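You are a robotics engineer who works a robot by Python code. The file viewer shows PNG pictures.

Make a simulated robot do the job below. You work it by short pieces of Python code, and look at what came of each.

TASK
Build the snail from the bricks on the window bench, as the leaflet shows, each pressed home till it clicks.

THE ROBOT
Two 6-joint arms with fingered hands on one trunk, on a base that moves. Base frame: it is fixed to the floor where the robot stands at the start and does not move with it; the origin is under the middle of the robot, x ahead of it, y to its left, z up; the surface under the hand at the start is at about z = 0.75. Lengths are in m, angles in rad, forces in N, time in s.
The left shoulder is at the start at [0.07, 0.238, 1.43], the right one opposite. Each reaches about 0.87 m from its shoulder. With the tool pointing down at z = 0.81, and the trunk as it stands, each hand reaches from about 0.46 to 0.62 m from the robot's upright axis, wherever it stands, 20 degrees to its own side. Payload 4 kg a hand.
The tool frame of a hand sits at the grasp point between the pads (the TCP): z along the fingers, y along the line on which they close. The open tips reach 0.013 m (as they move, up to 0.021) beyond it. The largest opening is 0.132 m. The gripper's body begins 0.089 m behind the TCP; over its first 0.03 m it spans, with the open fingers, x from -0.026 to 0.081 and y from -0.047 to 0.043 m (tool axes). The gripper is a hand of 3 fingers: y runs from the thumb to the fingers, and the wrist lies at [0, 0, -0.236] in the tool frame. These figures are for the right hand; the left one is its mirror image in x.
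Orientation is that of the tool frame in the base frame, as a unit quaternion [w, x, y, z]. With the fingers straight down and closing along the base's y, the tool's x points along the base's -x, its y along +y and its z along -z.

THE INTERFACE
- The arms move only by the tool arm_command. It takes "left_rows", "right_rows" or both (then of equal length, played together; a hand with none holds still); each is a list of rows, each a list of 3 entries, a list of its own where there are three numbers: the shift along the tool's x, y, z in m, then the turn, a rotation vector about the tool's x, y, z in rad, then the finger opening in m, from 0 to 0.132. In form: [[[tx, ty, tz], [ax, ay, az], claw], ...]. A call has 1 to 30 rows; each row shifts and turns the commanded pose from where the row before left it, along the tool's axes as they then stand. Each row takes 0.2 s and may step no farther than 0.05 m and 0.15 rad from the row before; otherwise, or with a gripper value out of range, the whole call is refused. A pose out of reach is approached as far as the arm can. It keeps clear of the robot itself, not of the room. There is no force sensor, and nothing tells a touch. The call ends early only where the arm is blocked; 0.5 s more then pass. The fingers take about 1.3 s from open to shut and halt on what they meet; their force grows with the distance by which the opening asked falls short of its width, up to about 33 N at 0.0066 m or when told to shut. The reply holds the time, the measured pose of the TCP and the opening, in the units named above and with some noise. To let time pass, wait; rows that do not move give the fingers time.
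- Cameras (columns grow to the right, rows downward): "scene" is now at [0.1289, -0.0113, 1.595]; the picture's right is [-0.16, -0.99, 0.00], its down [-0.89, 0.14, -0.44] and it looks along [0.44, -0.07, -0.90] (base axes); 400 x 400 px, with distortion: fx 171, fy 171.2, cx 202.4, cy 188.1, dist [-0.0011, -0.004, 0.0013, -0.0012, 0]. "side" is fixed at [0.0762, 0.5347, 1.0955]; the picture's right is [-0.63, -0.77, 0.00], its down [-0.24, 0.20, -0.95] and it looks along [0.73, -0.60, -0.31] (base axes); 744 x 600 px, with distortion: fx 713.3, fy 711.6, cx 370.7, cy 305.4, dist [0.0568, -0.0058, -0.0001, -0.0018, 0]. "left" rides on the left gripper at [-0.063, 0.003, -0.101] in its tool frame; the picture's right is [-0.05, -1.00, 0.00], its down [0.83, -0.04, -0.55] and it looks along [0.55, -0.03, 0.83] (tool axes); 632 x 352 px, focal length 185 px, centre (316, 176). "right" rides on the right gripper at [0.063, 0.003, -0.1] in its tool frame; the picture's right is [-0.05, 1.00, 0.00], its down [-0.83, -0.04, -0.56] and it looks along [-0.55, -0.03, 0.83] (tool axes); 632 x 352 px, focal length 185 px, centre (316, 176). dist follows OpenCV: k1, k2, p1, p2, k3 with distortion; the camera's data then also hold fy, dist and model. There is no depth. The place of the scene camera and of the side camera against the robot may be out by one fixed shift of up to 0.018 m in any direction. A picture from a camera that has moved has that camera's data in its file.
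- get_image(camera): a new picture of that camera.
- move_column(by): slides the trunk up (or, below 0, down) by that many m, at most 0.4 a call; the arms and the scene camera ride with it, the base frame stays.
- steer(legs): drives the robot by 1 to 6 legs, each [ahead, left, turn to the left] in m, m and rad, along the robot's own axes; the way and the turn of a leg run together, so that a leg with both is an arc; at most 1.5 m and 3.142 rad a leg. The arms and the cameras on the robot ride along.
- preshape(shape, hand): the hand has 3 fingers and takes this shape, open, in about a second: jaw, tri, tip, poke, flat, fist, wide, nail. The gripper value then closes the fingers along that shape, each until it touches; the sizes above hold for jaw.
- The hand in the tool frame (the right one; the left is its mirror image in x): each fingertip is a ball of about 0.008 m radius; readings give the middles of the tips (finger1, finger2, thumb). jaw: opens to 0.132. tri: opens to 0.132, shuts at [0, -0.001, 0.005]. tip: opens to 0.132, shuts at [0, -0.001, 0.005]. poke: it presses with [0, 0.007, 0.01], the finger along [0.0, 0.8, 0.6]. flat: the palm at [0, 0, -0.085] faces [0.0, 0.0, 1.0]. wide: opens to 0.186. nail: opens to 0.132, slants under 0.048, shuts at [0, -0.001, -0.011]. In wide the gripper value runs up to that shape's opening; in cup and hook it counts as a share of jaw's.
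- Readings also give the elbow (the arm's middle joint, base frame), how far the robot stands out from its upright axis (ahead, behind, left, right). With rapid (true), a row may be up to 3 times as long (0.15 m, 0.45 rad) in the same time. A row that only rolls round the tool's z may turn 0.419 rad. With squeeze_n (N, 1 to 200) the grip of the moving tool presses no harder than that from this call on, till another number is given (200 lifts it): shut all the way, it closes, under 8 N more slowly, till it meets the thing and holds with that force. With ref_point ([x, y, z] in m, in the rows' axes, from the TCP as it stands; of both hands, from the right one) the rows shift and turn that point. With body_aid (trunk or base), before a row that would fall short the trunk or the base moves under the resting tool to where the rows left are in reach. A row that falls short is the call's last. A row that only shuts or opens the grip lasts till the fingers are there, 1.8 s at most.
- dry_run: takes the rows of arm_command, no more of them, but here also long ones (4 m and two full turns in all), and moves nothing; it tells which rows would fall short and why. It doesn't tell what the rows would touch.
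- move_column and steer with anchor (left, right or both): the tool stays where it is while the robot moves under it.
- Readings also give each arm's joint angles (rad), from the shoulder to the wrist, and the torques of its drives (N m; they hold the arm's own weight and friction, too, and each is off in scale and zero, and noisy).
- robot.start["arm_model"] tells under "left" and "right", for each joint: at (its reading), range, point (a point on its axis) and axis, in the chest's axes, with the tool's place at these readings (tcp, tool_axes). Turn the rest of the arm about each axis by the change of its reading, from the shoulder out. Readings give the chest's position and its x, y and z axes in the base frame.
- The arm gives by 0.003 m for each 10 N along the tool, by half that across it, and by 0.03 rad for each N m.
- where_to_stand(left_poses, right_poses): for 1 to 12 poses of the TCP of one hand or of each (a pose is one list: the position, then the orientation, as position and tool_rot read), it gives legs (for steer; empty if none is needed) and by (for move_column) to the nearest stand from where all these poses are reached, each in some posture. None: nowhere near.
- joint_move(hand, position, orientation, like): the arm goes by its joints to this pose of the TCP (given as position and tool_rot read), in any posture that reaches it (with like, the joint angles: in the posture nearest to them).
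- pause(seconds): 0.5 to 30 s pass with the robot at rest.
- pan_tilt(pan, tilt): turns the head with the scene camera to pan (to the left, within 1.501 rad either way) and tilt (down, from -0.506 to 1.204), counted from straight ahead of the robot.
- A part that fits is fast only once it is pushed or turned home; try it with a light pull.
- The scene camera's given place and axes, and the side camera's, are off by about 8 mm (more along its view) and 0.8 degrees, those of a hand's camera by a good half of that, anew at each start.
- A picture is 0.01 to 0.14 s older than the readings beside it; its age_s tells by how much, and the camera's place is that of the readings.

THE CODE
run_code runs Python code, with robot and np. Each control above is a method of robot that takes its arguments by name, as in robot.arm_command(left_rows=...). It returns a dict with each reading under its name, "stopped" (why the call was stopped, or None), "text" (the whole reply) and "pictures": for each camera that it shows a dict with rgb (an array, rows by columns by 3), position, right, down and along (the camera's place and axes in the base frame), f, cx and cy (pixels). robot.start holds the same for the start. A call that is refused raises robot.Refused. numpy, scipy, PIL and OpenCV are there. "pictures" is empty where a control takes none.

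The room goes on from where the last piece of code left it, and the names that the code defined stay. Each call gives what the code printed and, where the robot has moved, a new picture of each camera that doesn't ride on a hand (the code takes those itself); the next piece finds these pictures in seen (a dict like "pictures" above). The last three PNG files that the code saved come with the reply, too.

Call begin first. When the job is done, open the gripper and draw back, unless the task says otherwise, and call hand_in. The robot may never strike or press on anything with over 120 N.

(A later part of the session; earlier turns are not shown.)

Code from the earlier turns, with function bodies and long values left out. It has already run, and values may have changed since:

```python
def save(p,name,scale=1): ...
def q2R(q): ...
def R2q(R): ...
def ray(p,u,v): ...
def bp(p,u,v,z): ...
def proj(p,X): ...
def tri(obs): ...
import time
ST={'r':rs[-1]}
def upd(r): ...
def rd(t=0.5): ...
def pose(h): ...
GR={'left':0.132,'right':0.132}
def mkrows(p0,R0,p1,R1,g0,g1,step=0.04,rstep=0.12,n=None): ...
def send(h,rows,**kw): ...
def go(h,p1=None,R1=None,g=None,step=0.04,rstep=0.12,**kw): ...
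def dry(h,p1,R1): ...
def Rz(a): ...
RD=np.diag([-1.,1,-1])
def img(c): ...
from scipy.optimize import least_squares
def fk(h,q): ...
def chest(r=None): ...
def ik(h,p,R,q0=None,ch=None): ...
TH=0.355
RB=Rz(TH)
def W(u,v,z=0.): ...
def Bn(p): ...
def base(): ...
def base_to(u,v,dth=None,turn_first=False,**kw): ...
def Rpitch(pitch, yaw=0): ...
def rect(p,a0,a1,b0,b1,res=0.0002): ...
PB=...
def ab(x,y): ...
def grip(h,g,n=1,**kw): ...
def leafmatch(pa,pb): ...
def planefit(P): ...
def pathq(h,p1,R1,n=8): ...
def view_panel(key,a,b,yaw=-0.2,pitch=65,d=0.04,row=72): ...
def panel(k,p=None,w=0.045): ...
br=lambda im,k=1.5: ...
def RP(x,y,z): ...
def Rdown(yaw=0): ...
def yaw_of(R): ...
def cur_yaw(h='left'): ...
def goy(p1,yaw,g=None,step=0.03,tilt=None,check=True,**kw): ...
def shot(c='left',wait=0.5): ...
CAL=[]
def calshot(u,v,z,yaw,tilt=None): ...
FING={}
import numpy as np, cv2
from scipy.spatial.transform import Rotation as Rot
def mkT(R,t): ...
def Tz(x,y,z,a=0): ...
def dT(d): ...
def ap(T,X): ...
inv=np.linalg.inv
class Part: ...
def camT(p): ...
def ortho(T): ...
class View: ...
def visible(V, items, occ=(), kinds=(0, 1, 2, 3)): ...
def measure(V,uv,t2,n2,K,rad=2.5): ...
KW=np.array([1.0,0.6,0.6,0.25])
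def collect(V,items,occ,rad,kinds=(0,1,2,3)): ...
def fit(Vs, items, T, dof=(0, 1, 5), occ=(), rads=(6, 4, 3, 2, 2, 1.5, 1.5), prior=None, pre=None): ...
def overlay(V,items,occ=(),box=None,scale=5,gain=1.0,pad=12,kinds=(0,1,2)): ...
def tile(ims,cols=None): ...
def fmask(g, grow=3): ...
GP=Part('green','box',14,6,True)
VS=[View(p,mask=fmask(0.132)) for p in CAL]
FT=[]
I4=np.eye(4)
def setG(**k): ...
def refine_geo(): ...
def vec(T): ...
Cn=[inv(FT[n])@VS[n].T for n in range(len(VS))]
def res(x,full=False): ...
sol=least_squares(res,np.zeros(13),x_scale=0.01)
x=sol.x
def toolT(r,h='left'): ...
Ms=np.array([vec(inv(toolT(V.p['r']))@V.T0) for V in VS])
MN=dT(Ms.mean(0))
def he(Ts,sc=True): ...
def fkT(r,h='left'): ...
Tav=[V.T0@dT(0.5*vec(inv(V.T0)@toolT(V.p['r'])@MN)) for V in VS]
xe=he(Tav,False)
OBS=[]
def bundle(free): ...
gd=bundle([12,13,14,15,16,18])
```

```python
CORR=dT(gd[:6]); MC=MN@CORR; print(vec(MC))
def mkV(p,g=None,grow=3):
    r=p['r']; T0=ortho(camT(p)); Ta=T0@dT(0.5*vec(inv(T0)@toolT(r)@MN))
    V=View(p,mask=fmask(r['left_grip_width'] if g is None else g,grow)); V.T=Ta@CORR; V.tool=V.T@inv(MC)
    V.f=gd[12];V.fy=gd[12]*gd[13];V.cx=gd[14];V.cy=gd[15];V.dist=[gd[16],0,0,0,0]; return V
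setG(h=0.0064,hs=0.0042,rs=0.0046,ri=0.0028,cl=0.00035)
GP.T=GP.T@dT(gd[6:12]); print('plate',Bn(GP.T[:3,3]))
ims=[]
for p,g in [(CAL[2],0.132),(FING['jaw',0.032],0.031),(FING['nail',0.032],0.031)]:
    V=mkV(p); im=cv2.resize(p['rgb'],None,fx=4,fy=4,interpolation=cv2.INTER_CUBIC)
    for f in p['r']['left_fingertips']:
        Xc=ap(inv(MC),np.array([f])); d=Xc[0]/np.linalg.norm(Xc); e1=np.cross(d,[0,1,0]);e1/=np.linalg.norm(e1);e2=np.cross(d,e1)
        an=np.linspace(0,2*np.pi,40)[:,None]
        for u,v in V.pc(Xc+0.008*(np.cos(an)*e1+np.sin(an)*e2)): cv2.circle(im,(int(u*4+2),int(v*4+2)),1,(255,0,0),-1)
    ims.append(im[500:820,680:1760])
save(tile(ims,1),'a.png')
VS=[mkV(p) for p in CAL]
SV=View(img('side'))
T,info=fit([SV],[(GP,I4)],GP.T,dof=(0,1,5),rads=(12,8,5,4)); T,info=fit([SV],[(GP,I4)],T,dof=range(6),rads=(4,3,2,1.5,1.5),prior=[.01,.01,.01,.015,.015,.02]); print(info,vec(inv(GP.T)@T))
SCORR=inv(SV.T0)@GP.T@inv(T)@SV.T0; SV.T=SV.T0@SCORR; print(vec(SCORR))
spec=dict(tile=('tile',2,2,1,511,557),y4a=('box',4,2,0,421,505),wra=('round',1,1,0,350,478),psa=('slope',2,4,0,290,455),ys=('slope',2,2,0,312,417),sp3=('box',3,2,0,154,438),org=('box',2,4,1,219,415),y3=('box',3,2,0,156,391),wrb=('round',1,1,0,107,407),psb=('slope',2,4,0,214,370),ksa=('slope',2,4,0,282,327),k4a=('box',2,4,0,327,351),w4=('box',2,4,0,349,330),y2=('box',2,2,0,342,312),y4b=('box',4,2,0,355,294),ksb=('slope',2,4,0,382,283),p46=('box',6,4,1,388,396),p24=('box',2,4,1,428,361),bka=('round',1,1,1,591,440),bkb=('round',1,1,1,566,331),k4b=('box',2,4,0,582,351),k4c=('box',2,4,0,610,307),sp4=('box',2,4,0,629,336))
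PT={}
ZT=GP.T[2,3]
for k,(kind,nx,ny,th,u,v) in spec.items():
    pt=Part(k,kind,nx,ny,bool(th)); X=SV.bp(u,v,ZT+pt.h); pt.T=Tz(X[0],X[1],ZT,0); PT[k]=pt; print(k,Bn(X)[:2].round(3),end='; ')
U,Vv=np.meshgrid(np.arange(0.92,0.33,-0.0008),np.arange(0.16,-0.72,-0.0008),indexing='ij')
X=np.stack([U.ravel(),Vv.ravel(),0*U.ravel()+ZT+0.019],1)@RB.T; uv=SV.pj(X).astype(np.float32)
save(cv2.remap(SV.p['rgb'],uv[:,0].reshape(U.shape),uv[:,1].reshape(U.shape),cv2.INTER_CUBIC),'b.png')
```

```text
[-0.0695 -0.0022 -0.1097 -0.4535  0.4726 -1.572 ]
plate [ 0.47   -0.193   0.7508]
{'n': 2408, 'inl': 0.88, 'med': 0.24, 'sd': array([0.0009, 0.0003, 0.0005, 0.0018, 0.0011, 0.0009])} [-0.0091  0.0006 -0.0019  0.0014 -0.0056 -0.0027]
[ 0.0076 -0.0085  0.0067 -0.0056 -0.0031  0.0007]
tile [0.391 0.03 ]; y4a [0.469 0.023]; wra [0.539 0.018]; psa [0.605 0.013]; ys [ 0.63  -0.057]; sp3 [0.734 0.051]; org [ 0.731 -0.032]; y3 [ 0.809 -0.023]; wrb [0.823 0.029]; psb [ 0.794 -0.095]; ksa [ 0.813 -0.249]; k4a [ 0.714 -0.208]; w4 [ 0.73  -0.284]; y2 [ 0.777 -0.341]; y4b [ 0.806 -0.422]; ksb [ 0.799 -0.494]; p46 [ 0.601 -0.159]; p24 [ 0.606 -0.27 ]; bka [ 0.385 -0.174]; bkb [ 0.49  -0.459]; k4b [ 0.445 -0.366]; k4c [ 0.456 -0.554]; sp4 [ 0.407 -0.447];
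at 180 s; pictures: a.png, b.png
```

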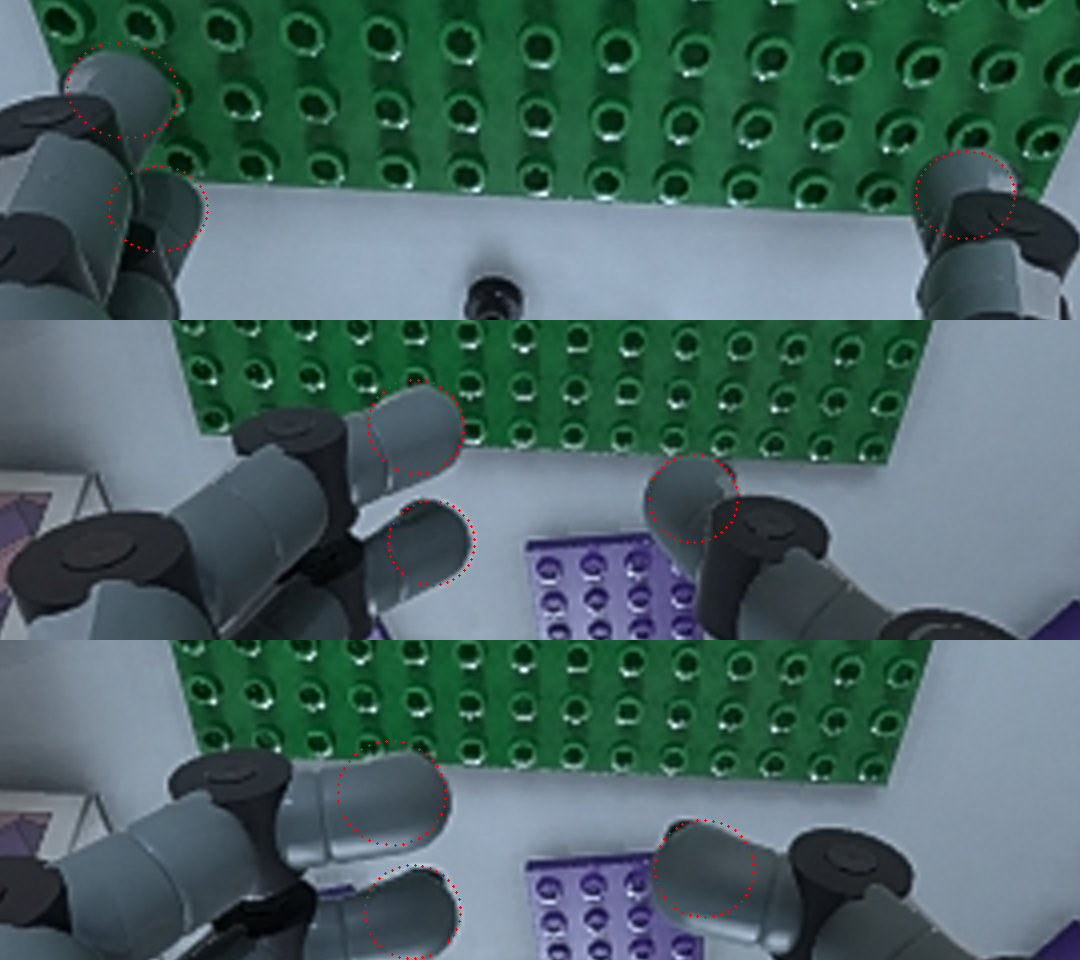

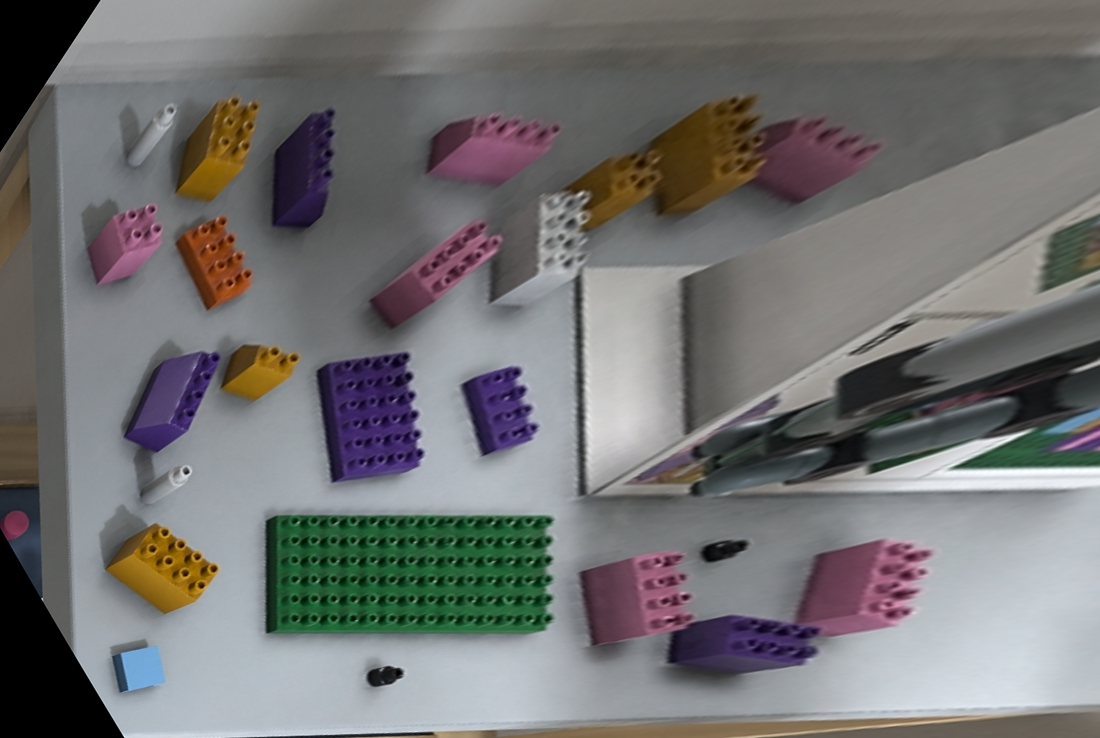

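```python
def mkV0(p):
    V=View(p); V.T=V.T0@CORR; V.f=gd[12];V.fy=gd[12]*gd[13];V.cx=gd[14];V.cy=gd[15]; return V
def triV(obs):
    A=np.zeros((3,3));b=np.zeros(3)
    for V,u,v in obs:
        o=V.T[:3,3];d=V.bp(u,v,o[2]-1)-o;d/=np.linalg.norm(d);M=np.eye(3)-np.outer(d,d);A+=M;b+=M@o
    return Bn(np.linalg.solve(A,b))
VB=mkV0(PB)
save(tile([cv2.resize(SV.p['rgb'][200:330,40:200],None,fx=4,fy=4,interpolation=cv2.INTER_CUBIC),cv2.resize(PB['rgb'][0:130,0:160],None,fx=4,fy=4,interpolation=cv2.INTER_CUBIC)]),'a.png')
def score(Vs,pt,T):
    s=0;n=0
    for V in Vs:
        try: o=collect(V,[(pt,T)],(),1.2)
        except Exception: o=None
        if o is None: continue
        s+=(o['w']*np.exp(-(o['d']/0.6)**2)).sum(); n+=KW[o['K']].sum()
    return s/max(n,1)
def search(Vs,pt,yaws=None,rads=(8,6,4,3,2,1.5)):
    best=None
    if yaws is None: yaws=[0] if pt.kind=='round' else np.arange(0,2*np.pi if pt.kind=='slope' else (np.pi/2 if pt.nx==pt.ny else np.pi)-1e-3,np.pi/8)
    for a in yaws:
        try: T,info=fit(Vs,[(pt,I4)],pt.T@Tz(0,0,0,a),rads=rads,prior=[.01,.01,1,1,1,.3])
        except Exception as e: continue
        s=score(Vs,pt,T)
        if best is None or s>best[0]: best=(s,T,info)
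    return best
def yawB(T): return (np.arctan2(T[1,0],T[0,0])-TH+np.pi)%(2*np.pi)-np.pi
t0=time.time()
for k,pt in PT.items():
    c=ap(pt.T,np.array([[0,0,pt.h]])); cand=[]
    for V in VS:
        z=ap(inv(V.T),c)[0,2]; u,v=V.pj(c)[0]
        if z>0.05 and 25<u<607 and 20<v<330 and not V.mask[int(v)-8:int(v)+8,int(u)-10:int(u)+10].any(): cand.append((np.linalg.norm(c-V.T[:3,3]),V))
    cand.sort(key=lambda a:a[0]); Vs=[SV]+([V for d,V in cand[:2]] if k not in('y4b','ksb') else [])
    s,T,info=search(Vs,pt); pt.T=T; print(k,len(Vs),round(s,2),Bn(T[:3,3])[:2],round(yawB(T),3),info['inl'])
print(time.time()-t0)
save(overlay(SV,[(p,p.T) for p in PT.values()],box=[80,260,670,600],scale=3,kinds=(0,1)),'b.png')
```

```text
tile 3 0.62 [0.3912 0.0298] 0.208 0.77
y4a 3 0.73 [0.4706 0.0197] 0.929 0.87
wra 3 0.66 [0.5398 0.0172] -0.355 0.8
psa 3 0.66 [0.6109 0.0115] -1.995 0.75
ys 3 0.43 [ 0.6389 -0.0623] -1.887 0.6
sp3 2 0.49 [0.739  0.0427] 1.852 0.57
org 3 0.66 [ 0.7304 -0.0331] 2.009 0.73
y3 3 0.5 [ 0.8138 -0.0256] -0.232 0.6
wrb 3 0.45 [0.8257 0.029 ] -0.355 0.61
psb 3 0.59 [ 0.798  -0.1042] 1.531 0.7
ksa 3 0.53 [ 0.8215 -0.2514] 2.984 0.64
k4a 3 0.73 [ 0.7118 -0.2028] 0.686 0.86
w4 3 0.46 [ 0.7323 -0.2883] 1.516 0.61
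y2 3 0.62 [ 0.7801 -0.3449] 0.033 0.69
y4b 1 0.65 [ 0.8082 -0.4242] 0.088 0.73
ksb 1 0.57 [ 0.8122 -0.5073] 2.688 0.6
p46 3 0.64 [ 0.6017 -0.1621] 0.141 0.8
p24 3 0.59 [ 0.607  -0.2701] 1.861 0.73
bka 3 0.56 [ 0.385  -0.1736] -0.355 0.74
bkb 3 0.55 [ 0.4899 -0.4576] -0.355 0.68
k4b 3 0.61 [ 0.446  -0.3667] 1.741 0.76
k4c 3 0.62 [ 0.4543 -0.5517] 1.24 0.72
sp4 3 0.48 [ 0.4083 -0.4534] -0.132 0.64
21.64221739768982
at 180 s; pictures: a.png, b.png
```

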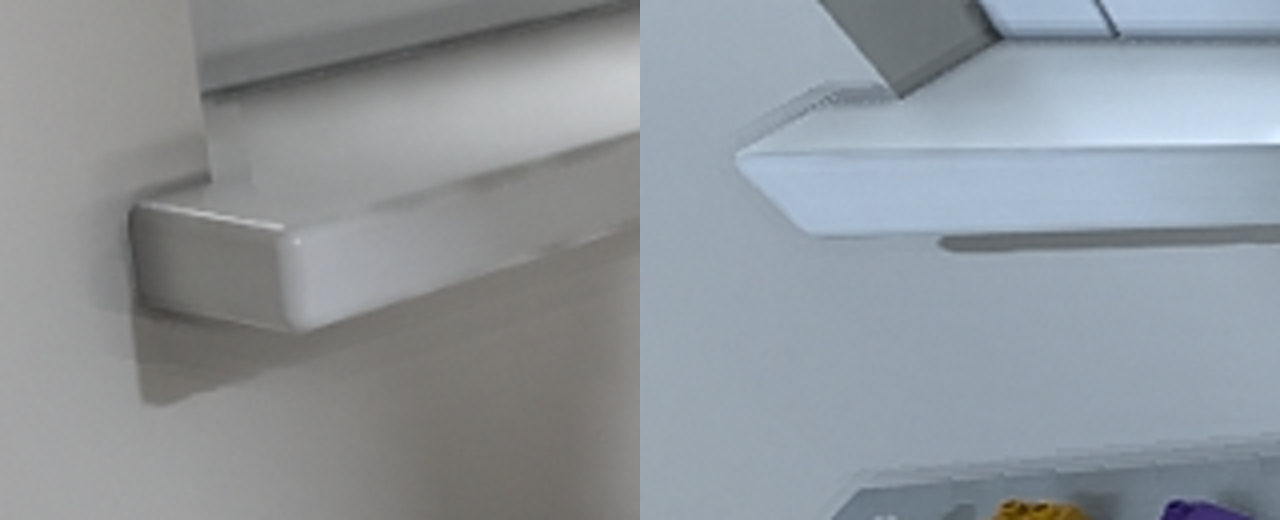

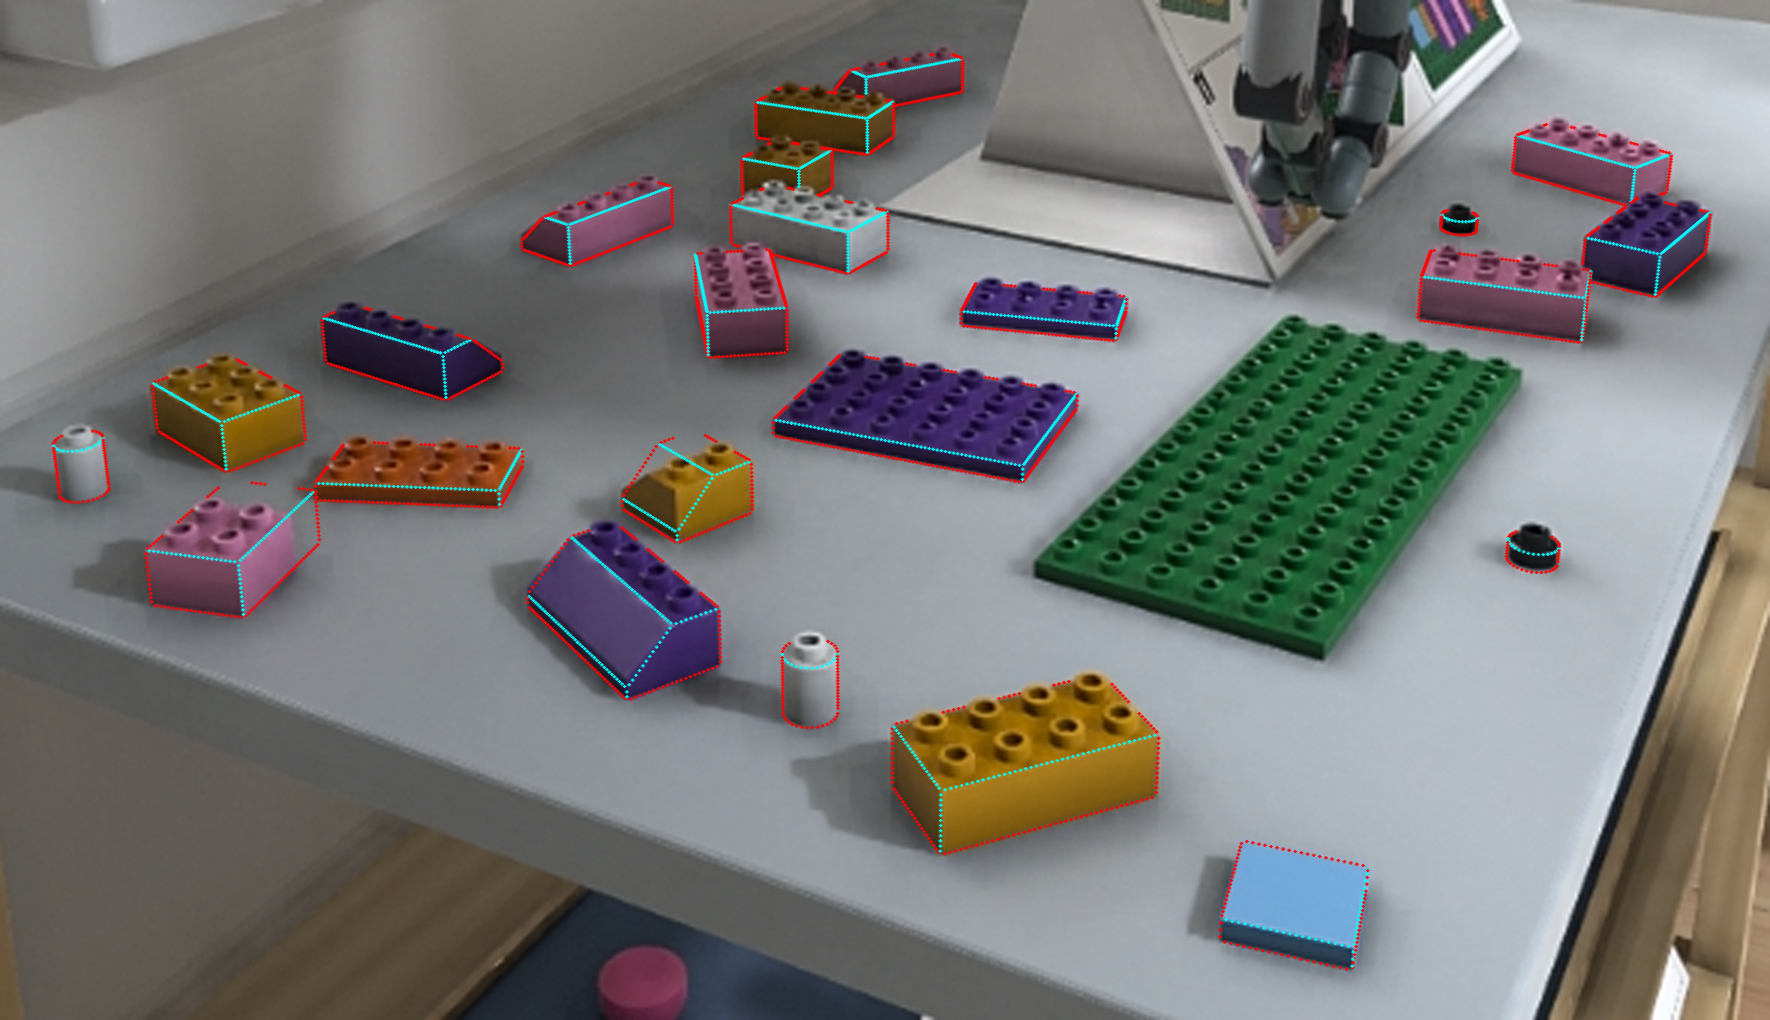

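```python
print('sill top front',triV([(SV,113.7,259.2),(VB,24.2,39.2)]),'bottom',triV([(SV,114.5,283.2),(VB,43,59.2)]),'wall',triV([(SV,73.2,251.2),(VB,46.2,25.7)]))
for n,uv in dict(stand_bl=(375.5,329.5),stand_fl=(503,354),wedge_b=(407,313),bench_bl=(8,437),bench_br=(430,240),bench_fr=(709,272),leaf_br=(588,273)).items(): print(n,Bn(SV.bp(*uv,ZT)))
def bpv(V,u,v,vv):
    o=Bn(V.T[:3,3]); d=Bn(V.bp(u,v,V.T[2,3]-1))-o; return o+d*(vv-o[1])/d[1]
vl=Bn(SV.bp(503,354,ZT))[1]; print('leaf top',bpv(SV,402,139,vl))
V=VS[-1]; print('leaf corner',triV([(SV,503,354),(V,632-1120/2.5,352-630/2.5)]))
o=PT['sp3'].T; PT['sp3']=Part('sp3','box',2,2); PT['sp3'].T=o@Tz(-0.008,0,0)
PT['sp3'].T=fit([SV],[(PT['sp3'],I4)],Tz(*SV.bp(154,438,ZT+0.019)[:2],ZT,TH+1.852))[0]
pt=PT['ys']; pt.T=mkT(Rz(TH+2.825),pt.T[:3,3]); pt.T,info=fit([SV,VS[-1]],[(pt,I4)],pt.T); print(info,Bn(pt.T[:3,3]),yawB(pt.T))
save(tile([overlay(SV,[(pt,pt.T)],scale=6),overlay(VS[-1],[(pt,pt.T)],scale=8),overlay(SV,[(PT['sp3'],PT['sp3'].T)],scale=6)]),'a.png')
T_INIT={k:p.T.copy() for k,p in PT.items()}
```

```text
sill top front [ 0.86   -0.0301  0.9083] bottom [ 0.8602 -0.0277  0.882 ] wall [ 0.9176 -0.0264  0.9098]
stand_bl [ 0.7263 -0.3478  0.7508]
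stand_fl [ 0.5402 -0.3526  0.7508]
wedge_b [ 0.7211 -0.4326  0.7508]
bench_bl [0.8874 0.0962 0.7508]
bench_br [ 0.8995 -0.8763  0.7508]
bench_fr [ 0.3634 -0.8978  0.7508]
leaf_br [ 0.5448 -0.7864  0.7508]
leaf top [ 0.6905 -0.3526  1.0135]
leaf corner [ 0.5372 -0.349   0.7526]
{'n': 380, 'inl': 0.83, 'med': 0.27, 'sd': array([0.0002, 0.0002, 0.0121])} [ 0.6391 -0.0626  0.7508] 2.8137148083548036
at 180 s; pictures: a.png
```

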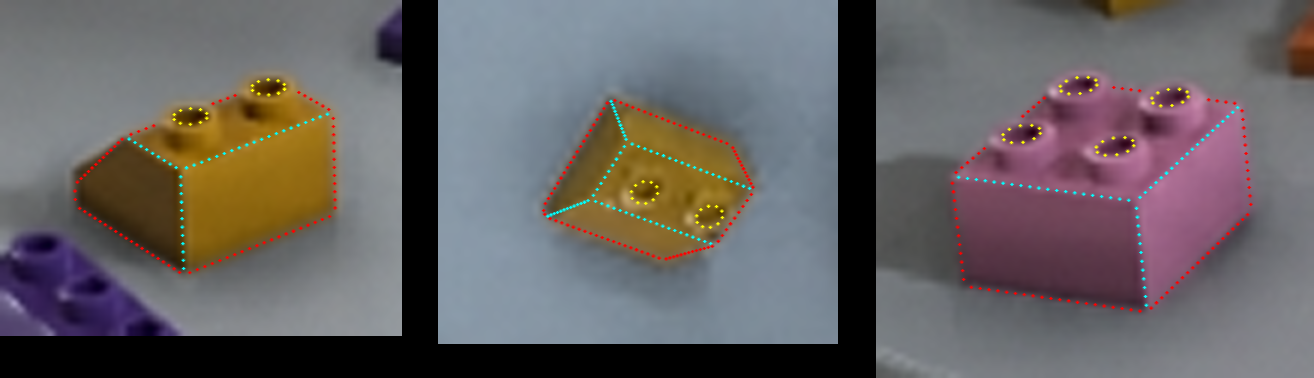

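```python
p0_,R0_,pts0,axs0=fk('left',np.zeros(7)); print(p0_,R0_,pts0,axs0)
SH=pts0[1].copy(); EL0=pts0[2]-SH; FA0=pts0[4]-pts0[2]; WL=np.linalg.norm(p0_-pts0[4]); print(WL)
def Ry_(a): c,s=np.cos(a),np.sin(a); return np.array([[c,0,-s],[0,1,0],[s,0,c]])   # about -y
def Rx_(a): c,s=np.cos(a),np.sin(a); return np.array([[1,0,0],[0,c,-s],[0,s,c]])
l1=np.hypot(EL0[0],EL0[2]);l2=np.hypot(FA0[0],FA0[2]); a1=np.arctan2(EL0[0],-EL0[2]);a2=np.arctan2(FA0[0],-FA0[2])
def aik(pl,Rl,alt=False):
    w=pl-Rl[:,2]*WL-SH; d=np.linalg.norm(w); c=(d*d-l1*l1-l2*l2)/(2*l1*l2)
    if abs(c)>=1: return None
    q3=np.arccos(c)-(a2-a1); ww=EL0+Ry_(q3)@FA0; s=-w[1]/ww[2]
    if abs(s)>=1: return None
    q1=np.pi-np.arcsin(s) if alt else np.arcsin(s); w2=Rx_(q1)@np.array([ww[0],0,ww[2]])
    q0=(np.arctan2(w[0],-w[2])-np.arctan2(w2[0],-w2[2])+np.pi)%(2*np.pi)-np.pi
    R3=Ry_(q0)@Rx_(q1)@Ry_(q3); M=R3.T@Rl@R0_.T   # Rz(q4) R-y(q5) Rz(q6)
    q5=-np.arccos(np.clip(M[2,2],-1,1)); q4=np.arctan2(M[1,2],M[0,2]); q6=np.arctan2(M[2,1],-M[2,0])
    return np.array([q0,q1,0,q3,q4,q5,q6]),SH+Ry_(q0)@Rx_(q1)@EL0,SH+w
cp,cR=chest(); pp,RR=pose('left'); print(aik(cR.T@(pp-cp),cR.T@RR)[0],ST['r']['left_joint angles'])
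def boxd(X,c,h,R=np.eye(3)):
    q=np.abs((X-c)@R)-h; return np.linalg.norm(np.maximum(q,0),axis=1)+np.minimum(q.max(1),0)
lt=np.array([0.6905-0.5402,0,1.0135-0.7508]); LL=np.linalg.norm(lt); lt/=LL; RL=np.c_[lt,[0,1,0],np.cross(lt,[0,1,0])]
def envd(X):
    # X in the bench frame
    return np.stack([boxd(X,np.array([0.5402,-0.5685,0.7508])+lt*LL/2,[LL/2+0.002,0.22,0.004],RL),
        np.maximum.reduce([(X-[0.5402,0,0.7508])@(-np.cross([0,1,0],lt))*(-1 if (-np.cross([0,1,0],lt))[2]<0 else 1), X[:,0]-(0.723-(X[:,2]-0.75)*0.15), np.abs(X[:,1]+0.568)-0.14]),
        boxd(X,np.array([0.96,-0.528,0.895]),[0.1,0.5,0.014]), 0.912-X[:,0]],1)
def spheres(p,R,el=None,wr=None,g=0.08):
    S=[(0,0,-0.236,0.052),(0,0,-0.2,0.04),(0,0,-0.165,0.038),(0,0,-0.125,0.043),(0,0.012,-0.105,0.035),(0,-0.012,-0.105,0.035),(-0.078,0,-0.116,0.022),(-0.055,0,-0.135,0.015),(0.038,0,-0.135,0.018)]
    for sg,xs in((1,(-0.012,0.012)),(-1,(0,))):
        for x in xs:
            S+=[(x,sg*(g/2+0.008),0.005,0.008),(x,sg*(g/2+0.014),-0.016,0.011),(x,sg*(g*0.25+0.038),-0.04,0.014),(x,sg*(g*0.12+0.036),-0.07,0.014)]
    S=np.array(S); X=p+S[:,:3]@R.T; r=S[:,3]
    if el is not None:
        s=np.linspace(0,1,11)[:,None]; X=np.r_[X,el+(wr-el)*s]; r=np.r_[r,np.interp(s[:,0],[0,0.3,0.5,1],[0.085,0.07,0.045,0.045])]
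    return X,r
rd(); SV=View(img('side')); SV.T=SV.T0@SCORR
q,el,wr=aik(cR.T@(pp-cp),cR.T@RR); X,r=spheres(pp,RR,cR@el+cp,cR@wr+cp,0.0)
im=cv2.resize(SV.p['rgb'],None,fx=2,fy=2,interpolation=cv2.INTER_CUBIC)
for x,rr in zip(X,r):
    u,v=SV.pj(x)[0]; z=ap(inv(SV.T),x[None])[0,2]; cv2.circle(im,(int(u*2),int(v*2)),int(2*rr*SV.f/z),(255,0,0),1)
save(im[:760,700:],'a.png')
```

```text
[ 0.0682  0.2375 -0.8715] [[ 0.0001  1.      0.0029]
 [ 1.     -0.0001  0.0005]
 [ 0.0005  0.0029 -1.    ]] [[ 0.0658  0.1673  0.0007]
 [ 0.0658  0.2371  0.0007]
 [ 0.0966  0.2372 -0.3197]
 [ 0.067   0.2373 -0.4207]
 [ 0.0676  0.2374 -0.6352]
 [ 0.0677  0.2374 -0.6902]] [[ 0.     -1.     -0.0004]
 [ 1.     -0.      0.0029]
 [-0.     -1.     -0.0004]
 [-0.003  -0.0005  1.    ]
 [-0.0001 -1.     -0.0005]
 [-0.0029 -0.0005  1.    ]]
0.23630258455119302
[ 0.3065 -0.0218  0.      1.3401 -0.0268 -1.6415 -1.5666] [0.293, -0.023, 0.0, 1.363, -0.026, -1.649, -1.567]
at 180 s; pictures: scene, side, a.png
```

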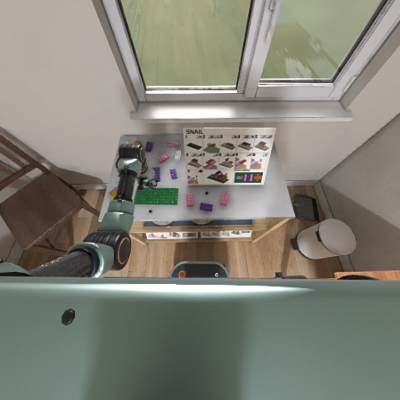

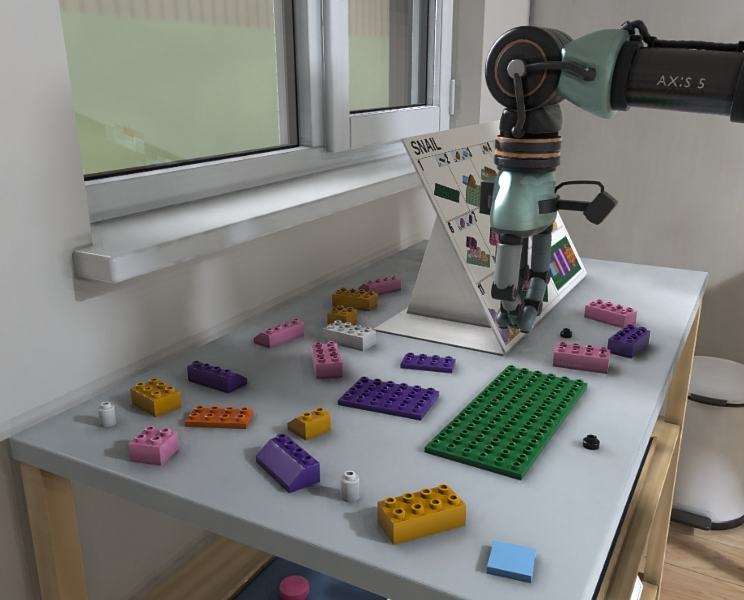

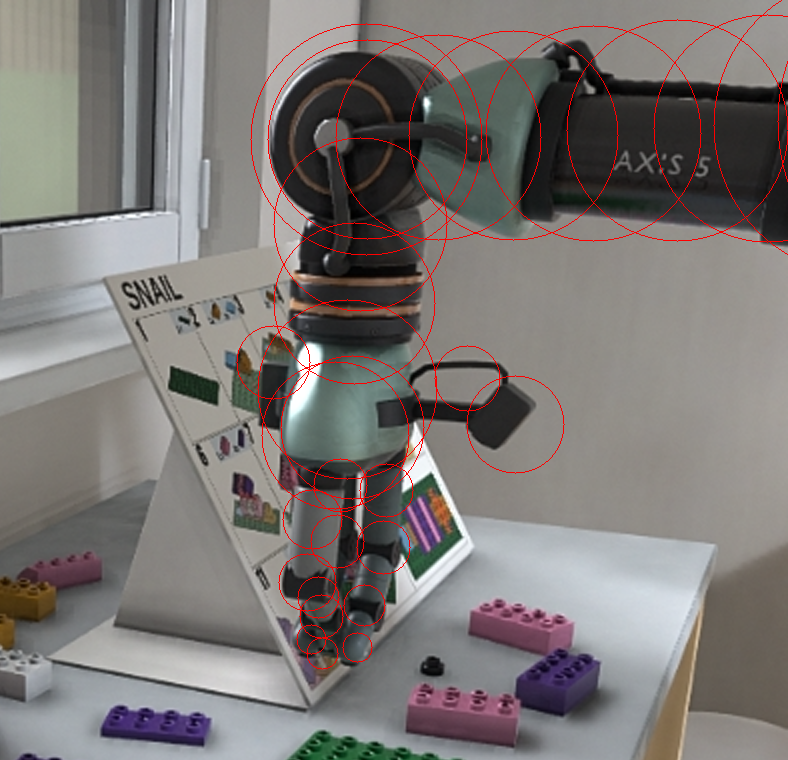

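```python
def spheres(p,R,el=None,wr=None,g=0.08):
    S=[(0,0,-0.236,0.052),(0,0,-0.2,0.034),(0,0,-0.17,0.032),(0,0,-0.14,0.034),(0,0.017,-0.113,0.031),(0,-0.017,-0.113,0.031),(-0.07,0,-0.12,0.019),(-0.055,0,-0.135,0.012),(0.028,0,-0.125,0.017)]
    for sg,xs in((1,(-0.012,0.012)),(-1,(0,))):
        for x in xs:
            S+=[(x,sg*(g/2+0.008),0.005,0.008),(x,sg*(g/2+0.014),-0.016,0.011),(x,sg*(g*0.25+0.038),-0.04,0.014),(x,sg*(g*0.12+0.036),-0.07,0.014)]
    S=np.array(S); X=p+S[:,:3]@R.T; r=S[:,3]
    if el is not None:
        s=np.linspace(0,1,11)[:,None]; X=np.r_[X,el+(wr-el)*s]; r=np.r_[r,np.interp(s[:,0],[0,0.3,0.5,1],[0.08,0.062,0.042,0.045])]
    return X,r
def evalstand(st,poses,g=0.08,env=True):
    u,v,hd,cz=st; cR=Rz(TH+hd); cp=W(u,v,cz); m=9; cl=9; Q=[]
    for p,R,yw in poses:
        s=aik(cR.T@(p-cp),cR.T@R)
        if s is None: return -1,-1,None
        q,el,wr=s; gq=yw-hd+1.57; q[6]+=2*np.pi*np.round((gq-q[6])/(2*np.pi)); Q.append(q)
        m=min(m,q[0]+1.1,q[1]+0.15,2.4-q[1],(q[3]-0.35)*0.6,2.45-q[3],2.8-abs(q[4]),2.007+q[5],-q[5]-0.3,3.0-abs(q[6]))
        if m<0: return m,-1,None
        if env:
            X,r=spheres(p,R,cR@el+cp,cR@wr+cp,g); cl=min(cl,(envd(Bn(X)).min(1)-r).min())
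    return m,cl,np.array(Q)
def curstand(): b=base(); return np.array([b[0],b[1],b[2],ST['r']['chest position'][2]])
def plan(poses,g=0.08,mm=0.18,mc=0.02,hds=(0,-0.2,-0.4,-0.6,-0.8,-1.0,0.2),umax=0.035):
    c=curstand(); m,cl,Q=evalstand(c,poses,g)
    if m>=mm*0.6 and cl>=mc: return c,m,cl
    cand=[(u,v,hd,cz) for u in np.arange(umax,-0.16,-0.04) for v in np.arange(-0.58,-0.04,0.04) for hd in list(hds)+[c[2]] for cz in [c[3],1.42,1.36,1.30,1.24,1.18,1.12]]
    cand.sort(key=lambda s:np.hypot(s[0]-c[0],s[1]-c[1])+0.35*abs(s[2]-c[2])+0.15*abs(s[2])+0.8*abs(s[3]-c[3])+0.5*abs(s[3]-1.38))
    best=None
    for s in cand:
        m,_,Q=evalstand(s,poses,g,False)
        if m<0.02: continue
        m,cl,Q=evalstand(s,poses,g)
        if m>=mm and cl>=mc: return np.array(s),m,cl
        sc=min(m/mm,cl/mc)
        if best is None or sc>best[0]: best=(sc,np.array(s),m,cl)
    print('no full plan'); return None if best is None else best[1:]
def PS(u,v,zs,yaw,tilt=(0,0,0)): return [(W(u,v,z),Rot.from_rotvec(tilt).as_matrix()@Rdown(yaw),yaw) for z in zs]
print(plan(PS(0.639,-0.063,[0.765,0.85],-3.47)))
print(plan(PS(0.639,-0.063,[0.765,0.85],-3.47)+PS(0.47,-0.137,[0.77,0.85],-1.57)))
print(plan(PS(0.639,-0.063,[0.765,0.85],-3.47)+PS(0.47,-0.137,[0.77,0.85],-1.57)+PS(0.391,0.03,[0.76,0.85],-1.57)+PS(0.47,-0.26,[0.77,0.88],-1.57)))
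```

```text
(array([ 0.035, -0.38 , -0.001,  1.3  ]), np.float64(0.18739874196274356), np.float64(0.17749639751063107))
(array([ 0.035, -0.38 , -0.2  ,  1.36 ]), np.float64(0.2137231834264212), np.float64(0.17047542812860217))
(array([-0.045 , -0.1   , -0.8   ,  1.3977]), np.float64(0.19389224032658073), np.float64(0.07034443326125982))
at 180 s; pictures: none, as the robot has not moved
```

```python
def armclear(p,R,st,g=None):
    u,v,hd,cz=st; cR=Rz(TH+hd); cp=W(u,v,cz); s=aik(cR.T@(p-cp),cR.T@R)
    if s is None: return -1
    X,r=spheres(p,R,cR@s[1]+cp,cR@s[2]+cp,GR['left'] if g is None else g); return (envd(Bn(X)).min(1)-r).min()
ZSAFE=0.85
def move_stand(st):
    st=np.array(st,float); c=curstand(); p,R=pose('left'); dz=st[3]-c[3]
    if dz>0.015: upd(robot.move_column(by=float(dz)))
    c=curstand(); p,R=pose('left')
    if np.hypot(*(st-c)[:2])>0.012 or abs(st[2]-c[2])>0.03:
        assert p[2]>ZSAFE-0.012,p
        cR=Rz(TH+c[2]); pl=cR.T@(p-W(c[0],c[1],c[3])); Rl=cR.T@R
        def sweep(tf):
            mid=np.array([c[0],c[1],st[2],c[3]]) if tf else np.array([st[0],st[1],c[2],c[3]]); e=np.r_[st[:3],c[3]]; m=9
            for a,b in((c,mid),(mid,e)):
                for s in np.linspace(0,1,12):
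                    x=a+(b-a)*s; cR=Rz(TH+x[2]); m=min(m,armclear(W(x[0],x[1],x[3])+cR@pl,cR@Rl,x))
            return m
        a,b=sweep(True),sweep(False); assert max(a,b)>0.035,(a,b)
        base_to(st[0],st[1],st[2],turn_first=a>b)
    if dz<-0.015:
        p,R=pose('left')
        if p[2]+dz<ZSAFE-0.01 or armclear(p+[0,0,dz],R,st)<0.03: upd(robot.move_column(by=float(dz),anchor='left'))
        else: upd(robot.move_column(by=float(dz)))
    print('stand',curstand(),'tcp',Bn(pose('left')[0]))
def safe_goy(p1,yaw,tilt=None,mc=0.012,**kw):
    p0,R0=pose('left'); y0=cur_yaw(); T0=Rot.from_matrix(R0@Rdown(y0).T).as_rotvec(); T1=np.zeros(3) if tilt is None else np.array(tilt); c=curstand()
    m=min(armclear(p0+(p1-p0)*s,Rot.from_rotvec(T0+(T1-T0)*s).as_matrix()@Rdown(y0+(yaw-y0)*s),c) for s in np.linspace(0,1,15))
    assert m>mc,('clearance',m)
    return goy(p1,yaw,tilt=tilt,**kw)
def others(k): return [(p,p.T) for n,p in PT.items() if n!=k and np.linalg.norm(p.T[:3,3]-PT[k].T[:3,3])<0.12]
def locate(k,V=None,dof=(0,1,5),rads=(8,6,4,3,2,1.5,1.5)):
    pt=PT[k]; V=V or mkV(shot())
    if pt.kind=='round': dof=[d for d in dof if d!=5]
    T,info=fit([V],[(pt,I4)],pt.T,dof=dof,occ=others(k),rads=rads,prior=[.01,.01,.003,1,1,.2])
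    print(k,'moved',(vec(inv(pt.T)@T)*1000).round(1),info['n'],info['inl'],info['med']); pt.T=T; return V
upd(robot.preshape(shape='jaw',hand='left')); GR['left']=0.132; grip('left',0.06)
move_stand([0.03,-0.37,-0.2,1.36])
pt=PT['ys']; yw=yawB(pt.T)-2*np.pi
safe_goy(pt.T[:3,3]+[0,0,0.10],yw); safe_goy(pt.T[:3,3]+[0,0,0.055],yw)
V=locate('ys'); V=locate('ys',V,dof=(0,1,2,5),rads=(2,1.5,1.5))
save(overlay(V,[(pt,pt.T)],scale=8,pad=30,kinds=(0,1,2,3)),'a.png')
```

```text
base [ 0.0313 -0.3698 -0.197 ]
stand [ 0.0314 -0.3699 -0.197   1.3618] tcp [ 0.5755 -0.2476  0.862 ]
ys moved [-1.2 -0.1  0.   0.   0.  13.4] 192 0.86 0.2
ys moved [ 0.3 -0.   0.7  0.   0.   0.1] 192 0.86 0.2
at 191 s; pictures: scene, side, a.png
```

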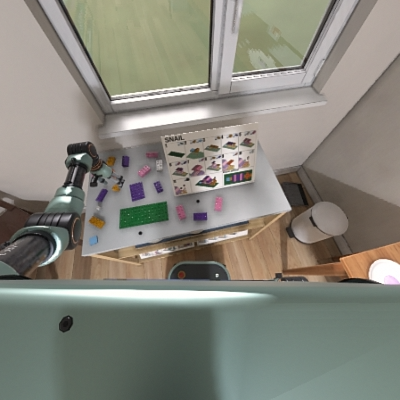

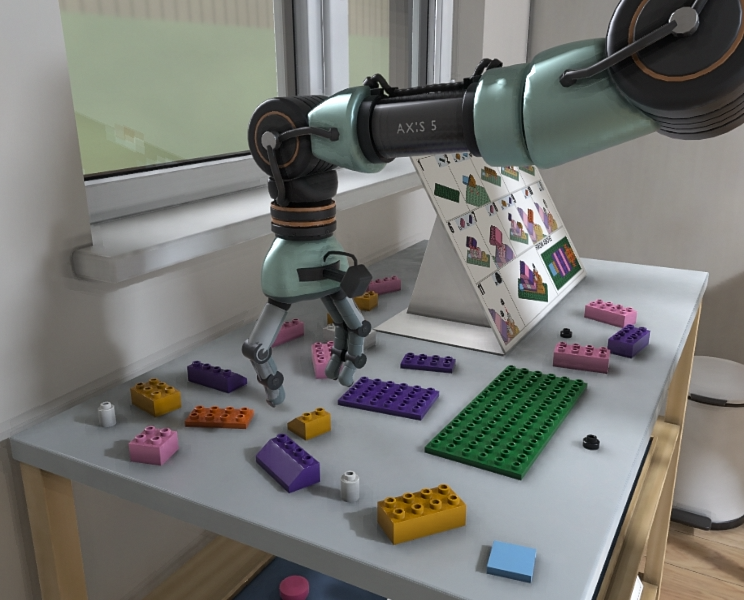

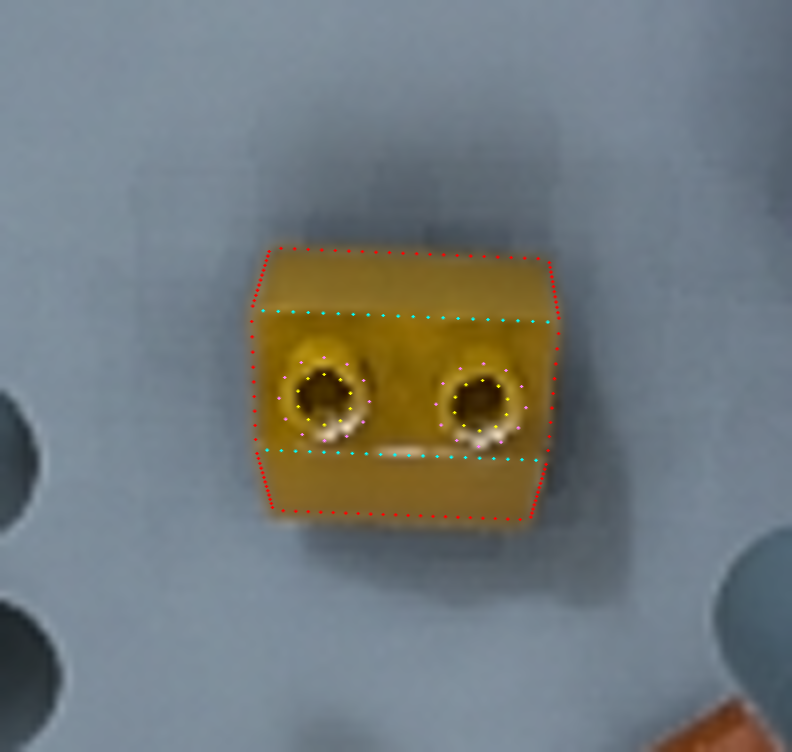

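```python
def relrows(D,step=0.008,g=None,rstep=0.05):
    g=GR['left'] if g is None else g
    return mkrows(np.zeros(3),np.eye(3),D[:3,3],D[:3,:3],g,g,step,rstep)
def moveto(V,Tt,step=0.008,**kw): return send('left',relrows(inv(V.tool)@Tt,step),**kw)
def dmove(dw,step=0.008,**kw):
    R=pose('left')[1]; return send('left',relrows(mkT(np.eye(3),R.T@np.array(dw,float)),step),**kw)
def graspT(pt,delta,zb,off=(0,0)):
    # tool pose; delta: direction of the camera side in the part's frame; zb: height of the fingertips' middles over the part's bottom
    return pt.T@mkT(Rz(delta)@RD,[off[0],off[1],zb+0.0048])
def sideV():
    V=View(img('side')); V.T=V.T0@SCORR; return V
def sidecrop(X,w=70,scale=5,h=None):
    V=sideV(); u,v=V.pj(X)[0]; h=h or w; x0=int(np.clip(u-w,0,744-2*w)); y0=int(np.clip(v-h,0,600-2*h))
    return cv2.resize(V.p['rgb'][y0:y0+2*h,x0:x0+2*w],None,fx=scale,fy=scale,interpolation=cv2.INTER_CUBIC)
print(ST['r']['left_grip_width'])
grip('left',0.048)
V=locate('ys',rads=(3,2,1.5,1.5))
moveto(V,Tz(0,0,0.008)@graspT(pt,0,0.0128,(0.0025,0)))
V=locate('ys',rads=(3,2,1.5,1.5)); print('err',vec(inv(V.tool)@graspT(pt,0,0.0128,(0.0025,0)))*1000)
moveto(V,graspT(pt,0,0.0128,(0.0025,0)))
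V=locate('ys',rads=(3,2,1.5,1.5)); print('err',vec(inv(V.tool)@graspT(pt,0,0.0128,(0.0025,0)))*1000)
a=overlay(V,[(pt,pt.T)],scale=6,box=[250,115,380,215])
print(grip('left',0.0,squeeze_n=15), ST['r']['left_fingertips'])
V=mkV(shot(),0.031); b=overlay(V,[(pt,pt.T)],scale=6,box=[250,115,380,215])
save(tile([a,b]),'a.png'); save(sidecrop(pt.T[:3,3]+[0,0,0.02],60,6),'b.png')
```

```text
0.0601
ys moved [ 0.2  0.   0.   0.   0.  -7. ] 192 0.85 0.2
ys moved [ 0.   0.3  0.   0.   0.  -2.2] 192 0.79 0.18
err [ 0.294  -0.543   8.9565 -6.0479  0.7869 -3.1502]
ys moved [-0.1 -0.5  0.   0.   0.   3.8] 192 0.8 0.18
err [0.2609 0.7626 0.4769 2.1683 0.0753 4.2224]
0.0278 [[-0.0117, 0.0213, 0.0047], [0.0118, 0.0221, 0.0045], [0.0001, -0.0216, 0.0035]]
at 197 s; pictures: scene, side, a.png, b.png
```

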